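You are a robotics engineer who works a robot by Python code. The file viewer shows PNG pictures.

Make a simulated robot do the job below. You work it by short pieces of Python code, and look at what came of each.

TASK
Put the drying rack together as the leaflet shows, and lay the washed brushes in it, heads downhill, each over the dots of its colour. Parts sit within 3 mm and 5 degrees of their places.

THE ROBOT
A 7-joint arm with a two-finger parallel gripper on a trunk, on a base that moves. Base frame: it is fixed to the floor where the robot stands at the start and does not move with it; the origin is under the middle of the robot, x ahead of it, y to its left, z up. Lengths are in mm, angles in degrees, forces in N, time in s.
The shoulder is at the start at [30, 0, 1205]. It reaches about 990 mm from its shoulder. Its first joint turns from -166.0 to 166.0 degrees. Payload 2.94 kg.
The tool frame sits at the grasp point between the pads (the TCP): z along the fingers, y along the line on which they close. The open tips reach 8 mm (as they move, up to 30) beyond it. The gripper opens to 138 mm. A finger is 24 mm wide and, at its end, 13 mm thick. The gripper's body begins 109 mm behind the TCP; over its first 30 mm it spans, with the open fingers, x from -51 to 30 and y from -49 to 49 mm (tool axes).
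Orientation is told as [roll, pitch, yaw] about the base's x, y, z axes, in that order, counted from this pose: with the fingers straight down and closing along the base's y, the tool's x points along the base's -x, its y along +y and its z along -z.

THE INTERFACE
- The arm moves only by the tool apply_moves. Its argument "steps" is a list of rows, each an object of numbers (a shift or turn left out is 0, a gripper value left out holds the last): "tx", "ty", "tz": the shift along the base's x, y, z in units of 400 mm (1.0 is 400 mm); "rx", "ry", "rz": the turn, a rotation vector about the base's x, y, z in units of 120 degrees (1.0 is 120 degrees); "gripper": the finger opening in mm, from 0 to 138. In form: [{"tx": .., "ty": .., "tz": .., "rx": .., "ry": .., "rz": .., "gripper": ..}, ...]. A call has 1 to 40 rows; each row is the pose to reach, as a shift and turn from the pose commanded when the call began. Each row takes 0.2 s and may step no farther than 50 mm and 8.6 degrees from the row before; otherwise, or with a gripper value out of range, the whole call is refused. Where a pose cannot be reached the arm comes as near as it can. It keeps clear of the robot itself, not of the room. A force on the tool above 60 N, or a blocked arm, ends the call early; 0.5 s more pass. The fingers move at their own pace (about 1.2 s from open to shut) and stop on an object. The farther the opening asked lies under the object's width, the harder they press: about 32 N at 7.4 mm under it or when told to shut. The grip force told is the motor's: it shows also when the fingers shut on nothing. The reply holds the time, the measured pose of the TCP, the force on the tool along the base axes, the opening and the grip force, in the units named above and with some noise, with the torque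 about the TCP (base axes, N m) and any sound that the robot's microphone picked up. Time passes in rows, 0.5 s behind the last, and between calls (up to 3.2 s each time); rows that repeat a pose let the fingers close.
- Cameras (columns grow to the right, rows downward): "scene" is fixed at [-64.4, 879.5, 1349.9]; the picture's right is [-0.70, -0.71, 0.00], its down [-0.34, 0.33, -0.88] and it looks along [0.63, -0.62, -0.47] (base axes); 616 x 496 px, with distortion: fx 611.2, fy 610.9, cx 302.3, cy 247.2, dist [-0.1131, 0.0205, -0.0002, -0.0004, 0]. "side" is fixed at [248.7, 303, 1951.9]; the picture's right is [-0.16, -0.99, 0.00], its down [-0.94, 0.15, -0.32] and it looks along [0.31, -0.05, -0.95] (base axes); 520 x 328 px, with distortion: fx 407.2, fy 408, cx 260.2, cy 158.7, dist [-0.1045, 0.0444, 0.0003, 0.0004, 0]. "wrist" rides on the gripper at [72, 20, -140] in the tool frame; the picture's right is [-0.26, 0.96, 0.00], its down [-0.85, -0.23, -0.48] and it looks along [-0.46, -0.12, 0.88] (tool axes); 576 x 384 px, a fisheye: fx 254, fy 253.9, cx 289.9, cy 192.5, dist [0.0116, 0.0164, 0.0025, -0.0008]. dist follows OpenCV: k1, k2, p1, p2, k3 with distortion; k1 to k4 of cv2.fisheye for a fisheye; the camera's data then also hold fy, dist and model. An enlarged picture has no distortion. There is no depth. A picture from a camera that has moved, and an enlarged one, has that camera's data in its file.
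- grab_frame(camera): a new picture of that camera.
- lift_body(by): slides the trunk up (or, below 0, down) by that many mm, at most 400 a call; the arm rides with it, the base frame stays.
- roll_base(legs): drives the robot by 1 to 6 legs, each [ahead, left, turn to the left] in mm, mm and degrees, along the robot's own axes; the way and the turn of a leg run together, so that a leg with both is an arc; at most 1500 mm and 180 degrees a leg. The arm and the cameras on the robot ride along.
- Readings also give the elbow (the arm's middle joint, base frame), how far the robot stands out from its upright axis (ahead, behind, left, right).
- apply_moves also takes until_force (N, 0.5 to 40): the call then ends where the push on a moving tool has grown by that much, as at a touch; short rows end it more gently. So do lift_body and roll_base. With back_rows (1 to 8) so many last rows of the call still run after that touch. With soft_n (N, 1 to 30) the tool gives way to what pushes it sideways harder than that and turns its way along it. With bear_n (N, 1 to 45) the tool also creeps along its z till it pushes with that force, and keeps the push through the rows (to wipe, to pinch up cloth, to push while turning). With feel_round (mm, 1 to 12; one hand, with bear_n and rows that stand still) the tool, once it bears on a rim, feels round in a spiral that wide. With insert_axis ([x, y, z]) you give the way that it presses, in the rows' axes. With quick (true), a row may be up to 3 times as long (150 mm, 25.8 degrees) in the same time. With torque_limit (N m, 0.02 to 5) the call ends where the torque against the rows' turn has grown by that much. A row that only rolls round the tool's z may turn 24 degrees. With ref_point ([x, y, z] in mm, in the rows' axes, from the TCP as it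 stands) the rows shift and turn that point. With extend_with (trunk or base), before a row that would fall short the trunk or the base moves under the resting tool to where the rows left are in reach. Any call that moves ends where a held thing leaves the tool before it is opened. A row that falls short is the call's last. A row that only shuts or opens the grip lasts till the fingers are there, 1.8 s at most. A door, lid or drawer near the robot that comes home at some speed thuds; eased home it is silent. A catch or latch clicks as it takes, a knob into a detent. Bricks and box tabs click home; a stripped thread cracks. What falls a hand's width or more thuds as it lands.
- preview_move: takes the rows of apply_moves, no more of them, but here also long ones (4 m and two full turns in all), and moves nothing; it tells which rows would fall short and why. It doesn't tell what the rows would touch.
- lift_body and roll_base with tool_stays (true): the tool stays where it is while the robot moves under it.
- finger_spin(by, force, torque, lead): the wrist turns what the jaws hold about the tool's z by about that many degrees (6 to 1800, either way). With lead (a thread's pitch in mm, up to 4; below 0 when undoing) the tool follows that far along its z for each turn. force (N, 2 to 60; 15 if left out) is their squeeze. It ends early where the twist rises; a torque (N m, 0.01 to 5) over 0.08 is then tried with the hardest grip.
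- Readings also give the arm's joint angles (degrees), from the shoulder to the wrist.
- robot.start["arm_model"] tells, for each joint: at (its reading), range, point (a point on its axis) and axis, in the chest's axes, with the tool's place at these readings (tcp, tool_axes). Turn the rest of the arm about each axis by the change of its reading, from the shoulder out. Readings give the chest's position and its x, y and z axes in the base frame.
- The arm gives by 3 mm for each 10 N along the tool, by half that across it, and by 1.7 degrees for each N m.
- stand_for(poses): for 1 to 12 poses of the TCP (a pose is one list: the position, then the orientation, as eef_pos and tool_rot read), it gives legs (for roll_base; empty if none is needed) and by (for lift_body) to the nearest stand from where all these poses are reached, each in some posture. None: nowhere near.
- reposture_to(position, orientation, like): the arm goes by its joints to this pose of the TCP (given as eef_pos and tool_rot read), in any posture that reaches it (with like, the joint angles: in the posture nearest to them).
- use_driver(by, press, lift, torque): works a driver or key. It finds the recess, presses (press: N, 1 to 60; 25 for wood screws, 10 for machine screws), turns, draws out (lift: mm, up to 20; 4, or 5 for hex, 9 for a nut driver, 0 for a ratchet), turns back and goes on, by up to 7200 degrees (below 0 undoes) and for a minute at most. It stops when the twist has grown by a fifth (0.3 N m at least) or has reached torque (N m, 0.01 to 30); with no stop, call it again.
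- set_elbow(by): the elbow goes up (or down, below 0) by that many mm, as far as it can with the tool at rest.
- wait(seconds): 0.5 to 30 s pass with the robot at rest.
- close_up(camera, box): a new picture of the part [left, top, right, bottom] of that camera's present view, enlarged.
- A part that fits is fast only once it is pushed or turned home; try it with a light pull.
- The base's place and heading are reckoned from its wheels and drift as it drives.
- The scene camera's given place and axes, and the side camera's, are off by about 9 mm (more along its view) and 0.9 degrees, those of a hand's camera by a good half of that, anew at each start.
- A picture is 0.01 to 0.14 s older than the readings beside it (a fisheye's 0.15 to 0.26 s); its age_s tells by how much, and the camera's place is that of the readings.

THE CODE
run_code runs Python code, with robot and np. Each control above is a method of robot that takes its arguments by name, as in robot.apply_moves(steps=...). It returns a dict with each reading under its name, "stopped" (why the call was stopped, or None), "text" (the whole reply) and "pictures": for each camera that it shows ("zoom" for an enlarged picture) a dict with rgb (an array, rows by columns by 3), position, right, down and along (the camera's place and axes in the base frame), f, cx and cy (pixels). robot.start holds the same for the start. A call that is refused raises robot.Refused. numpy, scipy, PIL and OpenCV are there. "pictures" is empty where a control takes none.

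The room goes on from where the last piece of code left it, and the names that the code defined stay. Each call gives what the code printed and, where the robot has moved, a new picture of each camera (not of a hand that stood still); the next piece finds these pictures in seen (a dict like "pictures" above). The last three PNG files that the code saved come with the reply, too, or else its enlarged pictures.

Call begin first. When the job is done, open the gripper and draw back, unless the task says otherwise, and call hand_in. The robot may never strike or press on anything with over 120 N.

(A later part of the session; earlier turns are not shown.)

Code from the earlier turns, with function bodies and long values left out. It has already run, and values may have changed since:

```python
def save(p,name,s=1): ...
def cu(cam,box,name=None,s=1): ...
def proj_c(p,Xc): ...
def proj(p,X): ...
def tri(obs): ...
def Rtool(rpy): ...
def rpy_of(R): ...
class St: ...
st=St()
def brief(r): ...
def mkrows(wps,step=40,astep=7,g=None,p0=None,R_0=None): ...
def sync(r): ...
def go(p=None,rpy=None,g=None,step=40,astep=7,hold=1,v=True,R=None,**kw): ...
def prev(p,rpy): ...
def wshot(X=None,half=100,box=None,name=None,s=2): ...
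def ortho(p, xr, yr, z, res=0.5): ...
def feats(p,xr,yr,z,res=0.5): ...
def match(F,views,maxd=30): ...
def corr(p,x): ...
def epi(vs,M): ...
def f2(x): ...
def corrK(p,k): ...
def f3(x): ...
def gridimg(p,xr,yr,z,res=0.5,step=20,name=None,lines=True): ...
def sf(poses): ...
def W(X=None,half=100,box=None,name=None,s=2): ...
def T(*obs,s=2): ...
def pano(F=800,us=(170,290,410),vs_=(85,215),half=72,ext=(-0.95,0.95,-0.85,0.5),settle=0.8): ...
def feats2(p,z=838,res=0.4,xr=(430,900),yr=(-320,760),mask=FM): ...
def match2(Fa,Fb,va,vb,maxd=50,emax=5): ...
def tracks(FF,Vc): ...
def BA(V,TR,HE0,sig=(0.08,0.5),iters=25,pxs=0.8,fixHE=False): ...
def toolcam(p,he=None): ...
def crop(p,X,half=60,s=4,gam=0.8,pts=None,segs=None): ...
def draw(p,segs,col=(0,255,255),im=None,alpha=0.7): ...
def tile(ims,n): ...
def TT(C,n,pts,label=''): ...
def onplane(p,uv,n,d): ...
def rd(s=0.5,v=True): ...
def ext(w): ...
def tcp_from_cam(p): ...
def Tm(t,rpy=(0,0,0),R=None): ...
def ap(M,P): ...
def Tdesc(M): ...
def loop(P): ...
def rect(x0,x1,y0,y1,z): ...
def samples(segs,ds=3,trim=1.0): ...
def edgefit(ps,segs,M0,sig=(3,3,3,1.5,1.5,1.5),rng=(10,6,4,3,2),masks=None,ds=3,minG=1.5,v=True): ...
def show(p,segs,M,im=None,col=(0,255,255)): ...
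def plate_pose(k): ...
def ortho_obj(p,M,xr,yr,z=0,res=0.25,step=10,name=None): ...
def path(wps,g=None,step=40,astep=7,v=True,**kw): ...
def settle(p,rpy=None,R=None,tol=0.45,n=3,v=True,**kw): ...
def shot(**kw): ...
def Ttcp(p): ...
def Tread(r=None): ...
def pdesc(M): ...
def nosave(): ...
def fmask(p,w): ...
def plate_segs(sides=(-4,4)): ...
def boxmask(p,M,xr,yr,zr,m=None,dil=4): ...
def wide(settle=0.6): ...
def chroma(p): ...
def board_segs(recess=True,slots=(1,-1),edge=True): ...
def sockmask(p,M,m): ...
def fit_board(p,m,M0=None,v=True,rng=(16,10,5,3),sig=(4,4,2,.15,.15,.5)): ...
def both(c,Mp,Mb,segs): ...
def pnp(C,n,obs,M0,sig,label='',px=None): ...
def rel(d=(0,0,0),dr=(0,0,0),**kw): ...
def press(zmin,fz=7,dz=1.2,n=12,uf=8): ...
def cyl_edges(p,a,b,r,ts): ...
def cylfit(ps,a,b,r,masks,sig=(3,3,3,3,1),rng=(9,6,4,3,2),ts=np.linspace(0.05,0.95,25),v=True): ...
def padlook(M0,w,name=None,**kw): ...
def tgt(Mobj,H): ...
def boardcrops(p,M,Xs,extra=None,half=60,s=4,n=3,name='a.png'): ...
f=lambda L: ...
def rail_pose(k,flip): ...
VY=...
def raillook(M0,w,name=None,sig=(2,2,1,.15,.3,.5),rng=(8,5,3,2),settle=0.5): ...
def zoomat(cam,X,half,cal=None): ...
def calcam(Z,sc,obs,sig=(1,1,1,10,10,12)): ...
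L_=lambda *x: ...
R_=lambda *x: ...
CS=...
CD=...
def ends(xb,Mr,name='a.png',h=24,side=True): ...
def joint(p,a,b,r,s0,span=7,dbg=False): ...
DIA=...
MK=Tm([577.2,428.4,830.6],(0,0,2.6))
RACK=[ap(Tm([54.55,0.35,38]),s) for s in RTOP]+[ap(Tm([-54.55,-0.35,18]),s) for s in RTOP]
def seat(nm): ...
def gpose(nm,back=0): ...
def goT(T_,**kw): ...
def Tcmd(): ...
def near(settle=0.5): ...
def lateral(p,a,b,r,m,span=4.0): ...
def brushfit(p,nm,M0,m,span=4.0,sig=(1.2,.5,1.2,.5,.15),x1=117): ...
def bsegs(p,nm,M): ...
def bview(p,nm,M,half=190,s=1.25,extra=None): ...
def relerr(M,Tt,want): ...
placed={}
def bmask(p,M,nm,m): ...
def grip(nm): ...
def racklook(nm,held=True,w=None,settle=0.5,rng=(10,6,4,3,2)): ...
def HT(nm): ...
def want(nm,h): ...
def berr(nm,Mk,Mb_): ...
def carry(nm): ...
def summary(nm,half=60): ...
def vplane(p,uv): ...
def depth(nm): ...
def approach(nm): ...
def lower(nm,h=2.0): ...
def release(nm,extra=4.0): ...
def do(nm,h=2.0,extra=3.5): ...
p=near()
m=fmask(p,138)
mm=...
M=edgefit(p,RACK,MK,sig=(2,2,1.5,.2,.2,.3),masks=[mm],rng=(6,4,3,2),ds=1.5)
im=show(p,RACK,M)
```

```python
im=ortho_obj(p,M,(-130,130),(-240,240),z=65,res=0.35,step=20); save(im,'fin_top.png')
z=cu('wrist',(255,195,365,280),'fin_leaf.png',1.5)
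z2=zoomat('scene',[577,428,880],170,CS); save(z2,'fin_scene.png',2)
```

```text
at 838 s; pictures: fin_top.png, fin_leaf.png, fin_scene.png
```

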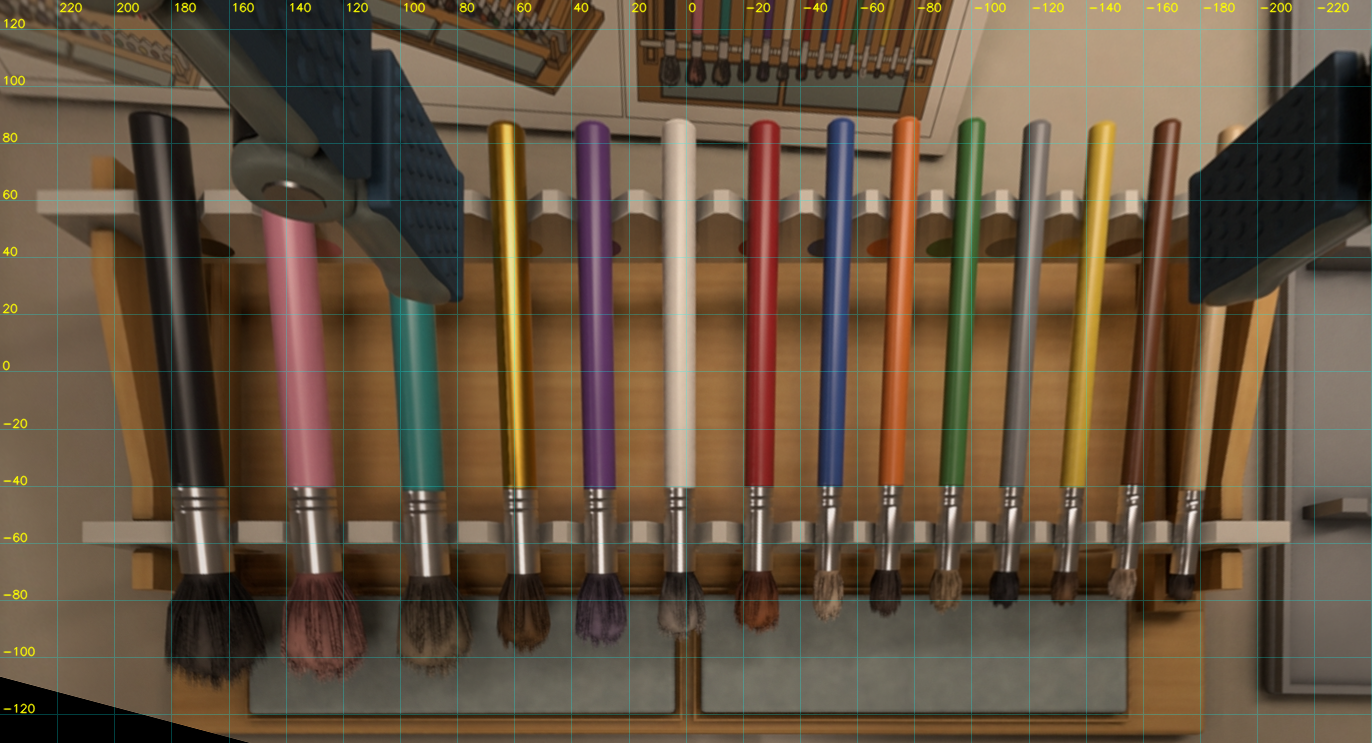

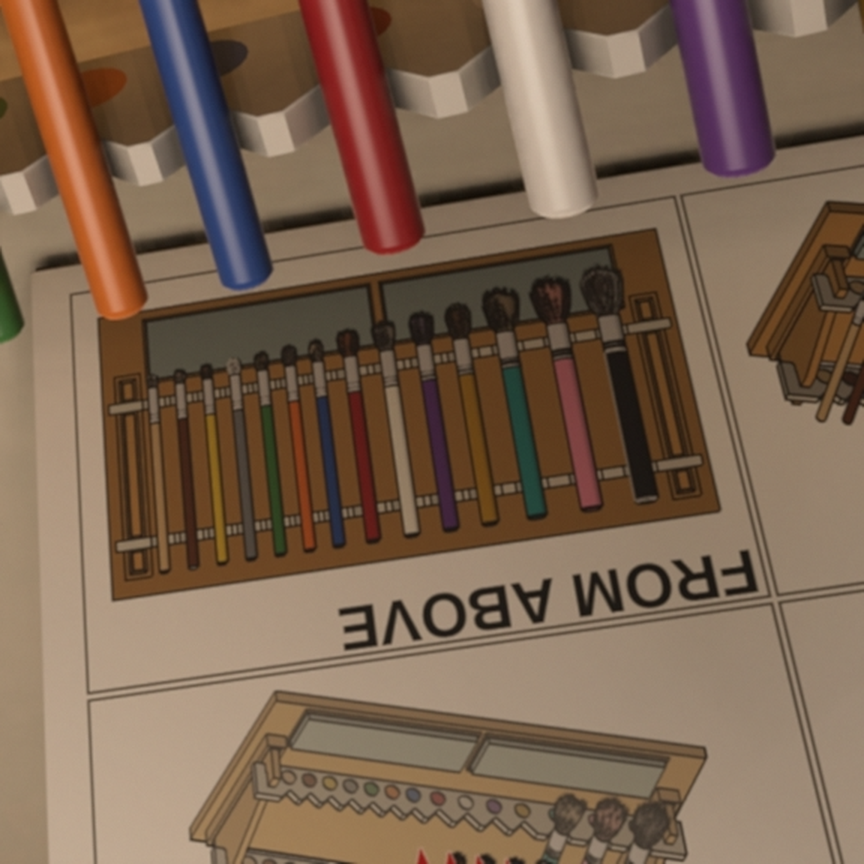

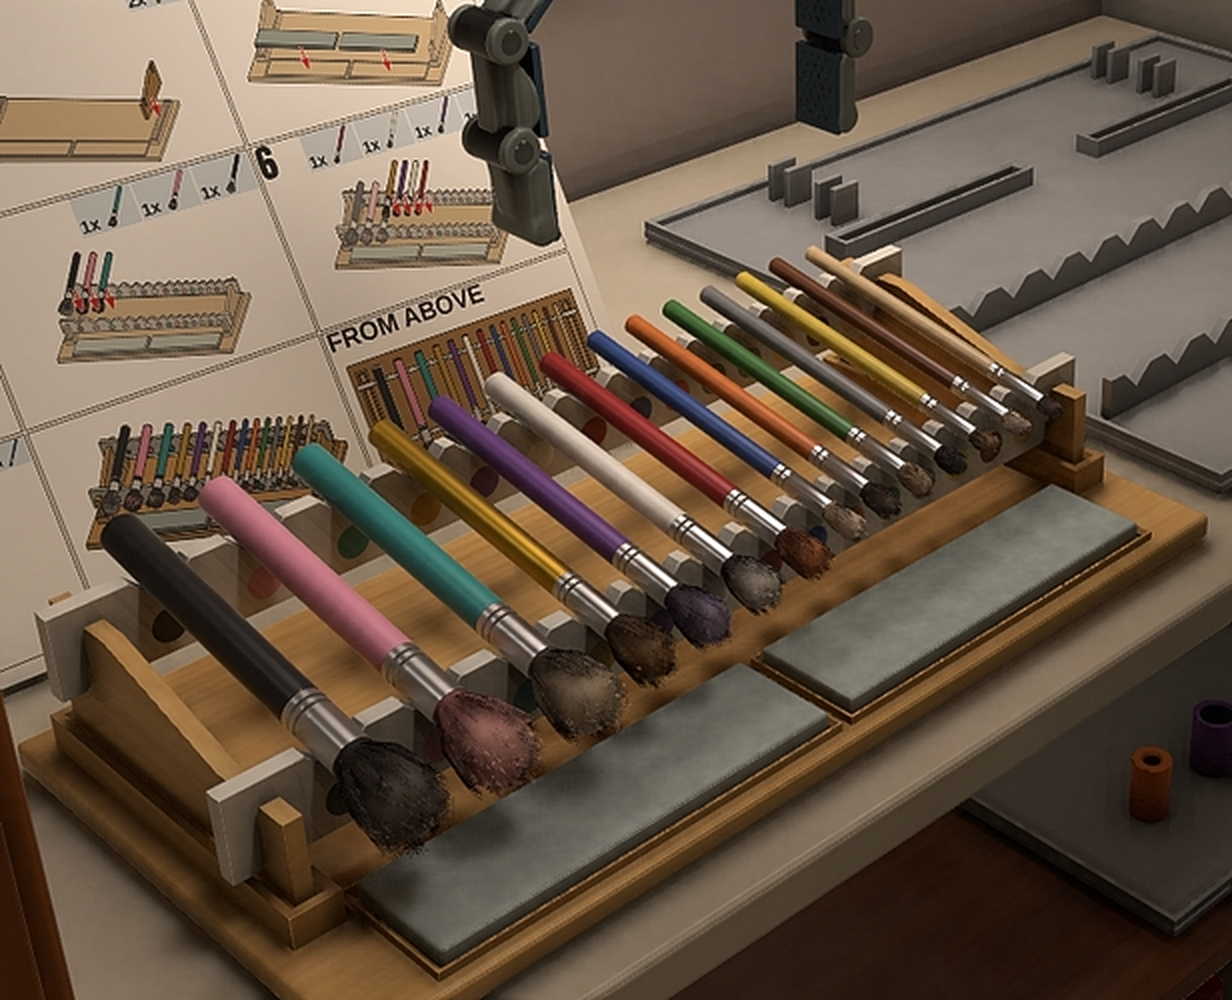

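```python
robot.wait(seconds=15)
p2=wide()
M2=edgefit(p2,RACK,MK,sig=(2,2,1.5,.2,.2,.3),masks=[mm],rng=(6,4,3,2),ds=1.5)
for nm in VY:
    Mb_,info=brushfit(p2,nm,M2@seat(nm),m,span=3.0)
    e,a=berr(nm,M2,Mb_); print(nm,np.round(e,2),np.round(a,2))
go([540,380,1100],[0,0,2.6],g=138)
go([470,200,1120],[0,0,0],g=138,hold=2)
z3=zoomat('side',[577,428,880],95,CD); save(z3,'fin_side.png',2.2)
```

```text
fit d [-0.73  0.07 -0.88 -0.05 -0.05 -0.01] n 621 med px 0.25 inl 0.9
black [-0.59  0.08 -0.11] [-0.01 -0.01]
pink [-0.59 -0.08 -0.12] [0.   0.02]
teal [-1.57 -0.01 -0.31] [-0.01 -0.05]
gold [-0.78  0.03 -0.16] [ 0.01 -0.05]
purple [-0.59 -0.11 -0.12] [-0.   -0.03]
white [-0.1  -0.15 -0.01] [-0.    0.01]
red [ 0.3  -0.23  0.05] [ 0.   -0.03]
blue [ 0.2  -0.29  0.03] [-0. -0.]
orange [ 0.39 -0.25  0.07] [ 0.   -0.04]
green [ 0.39 -0.25  0.07] [-0.    0.02]
grey [ 0.   -0.33 -0.01] [-0.    0.06]
yellow [-0.1  -0.31 -0.03] [-0.   -0.01]
brown [ 0.79 -0.49  0.14] [0.03 0.2 ]
tan [-1.18 -0.11 -0.21] [0.01 0.04]
t=854.5 pos=[544.4, 379.4, 1099.4] rot=[-0.2, 0.0, 2.3] F=[-0.4, 0.2, -0.4] T=[0.0, 0.03, 0.02] w=138.3 gf=0.0 q=[-32.7, 15.0, -1.8, 109.7, 0.4, 55.4, 28.9] | joints allow a turn about the tool's z of: [150.0, -210.0]
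t=856.3 pos=[471.4, 200.6, 1124.1] rot=[0.1, 0.0, -0.2] F=[-0.3, -0.3, -0.1] T=[0.06, 0.0, 0.02] w=138.3 gf=0.0 q=[-20.2, -6.7, -10.9, 131.2, -1.4, 55.3, 10.8] | mean force: [-0.14, -0.39, 0.01] | joints allow a turn about the tool's z of: [70.0, -190.0]
at 856 s; pictures: scene, wrist, side, fin_side.png
```

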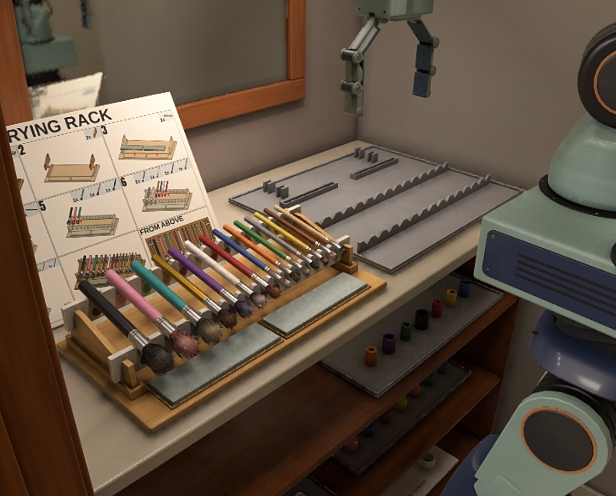

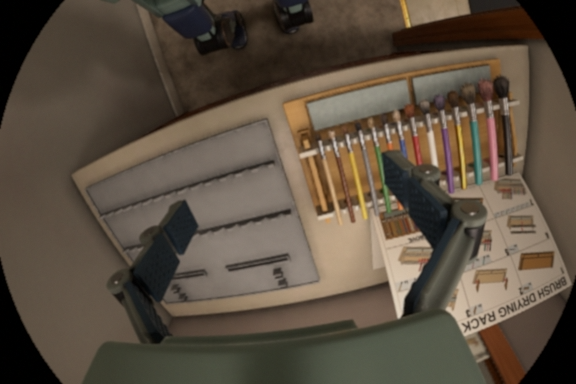

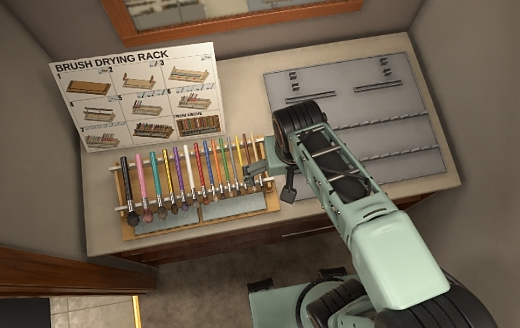

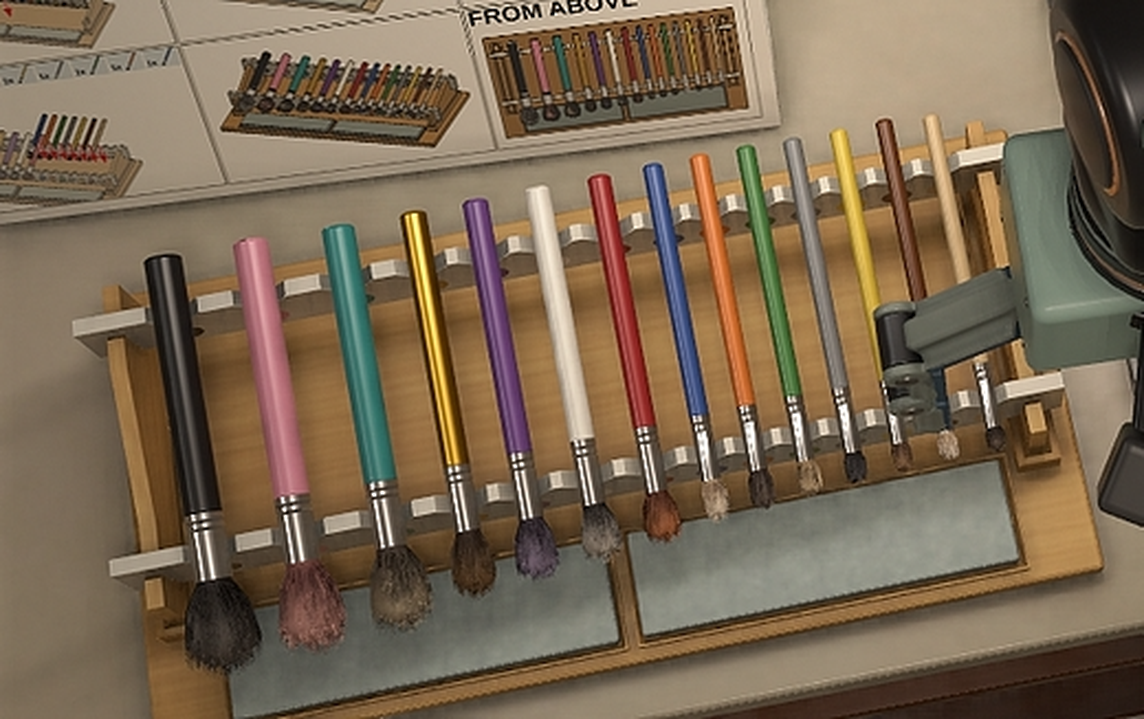

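Request:
hand_in()

```text
Handed in.
```

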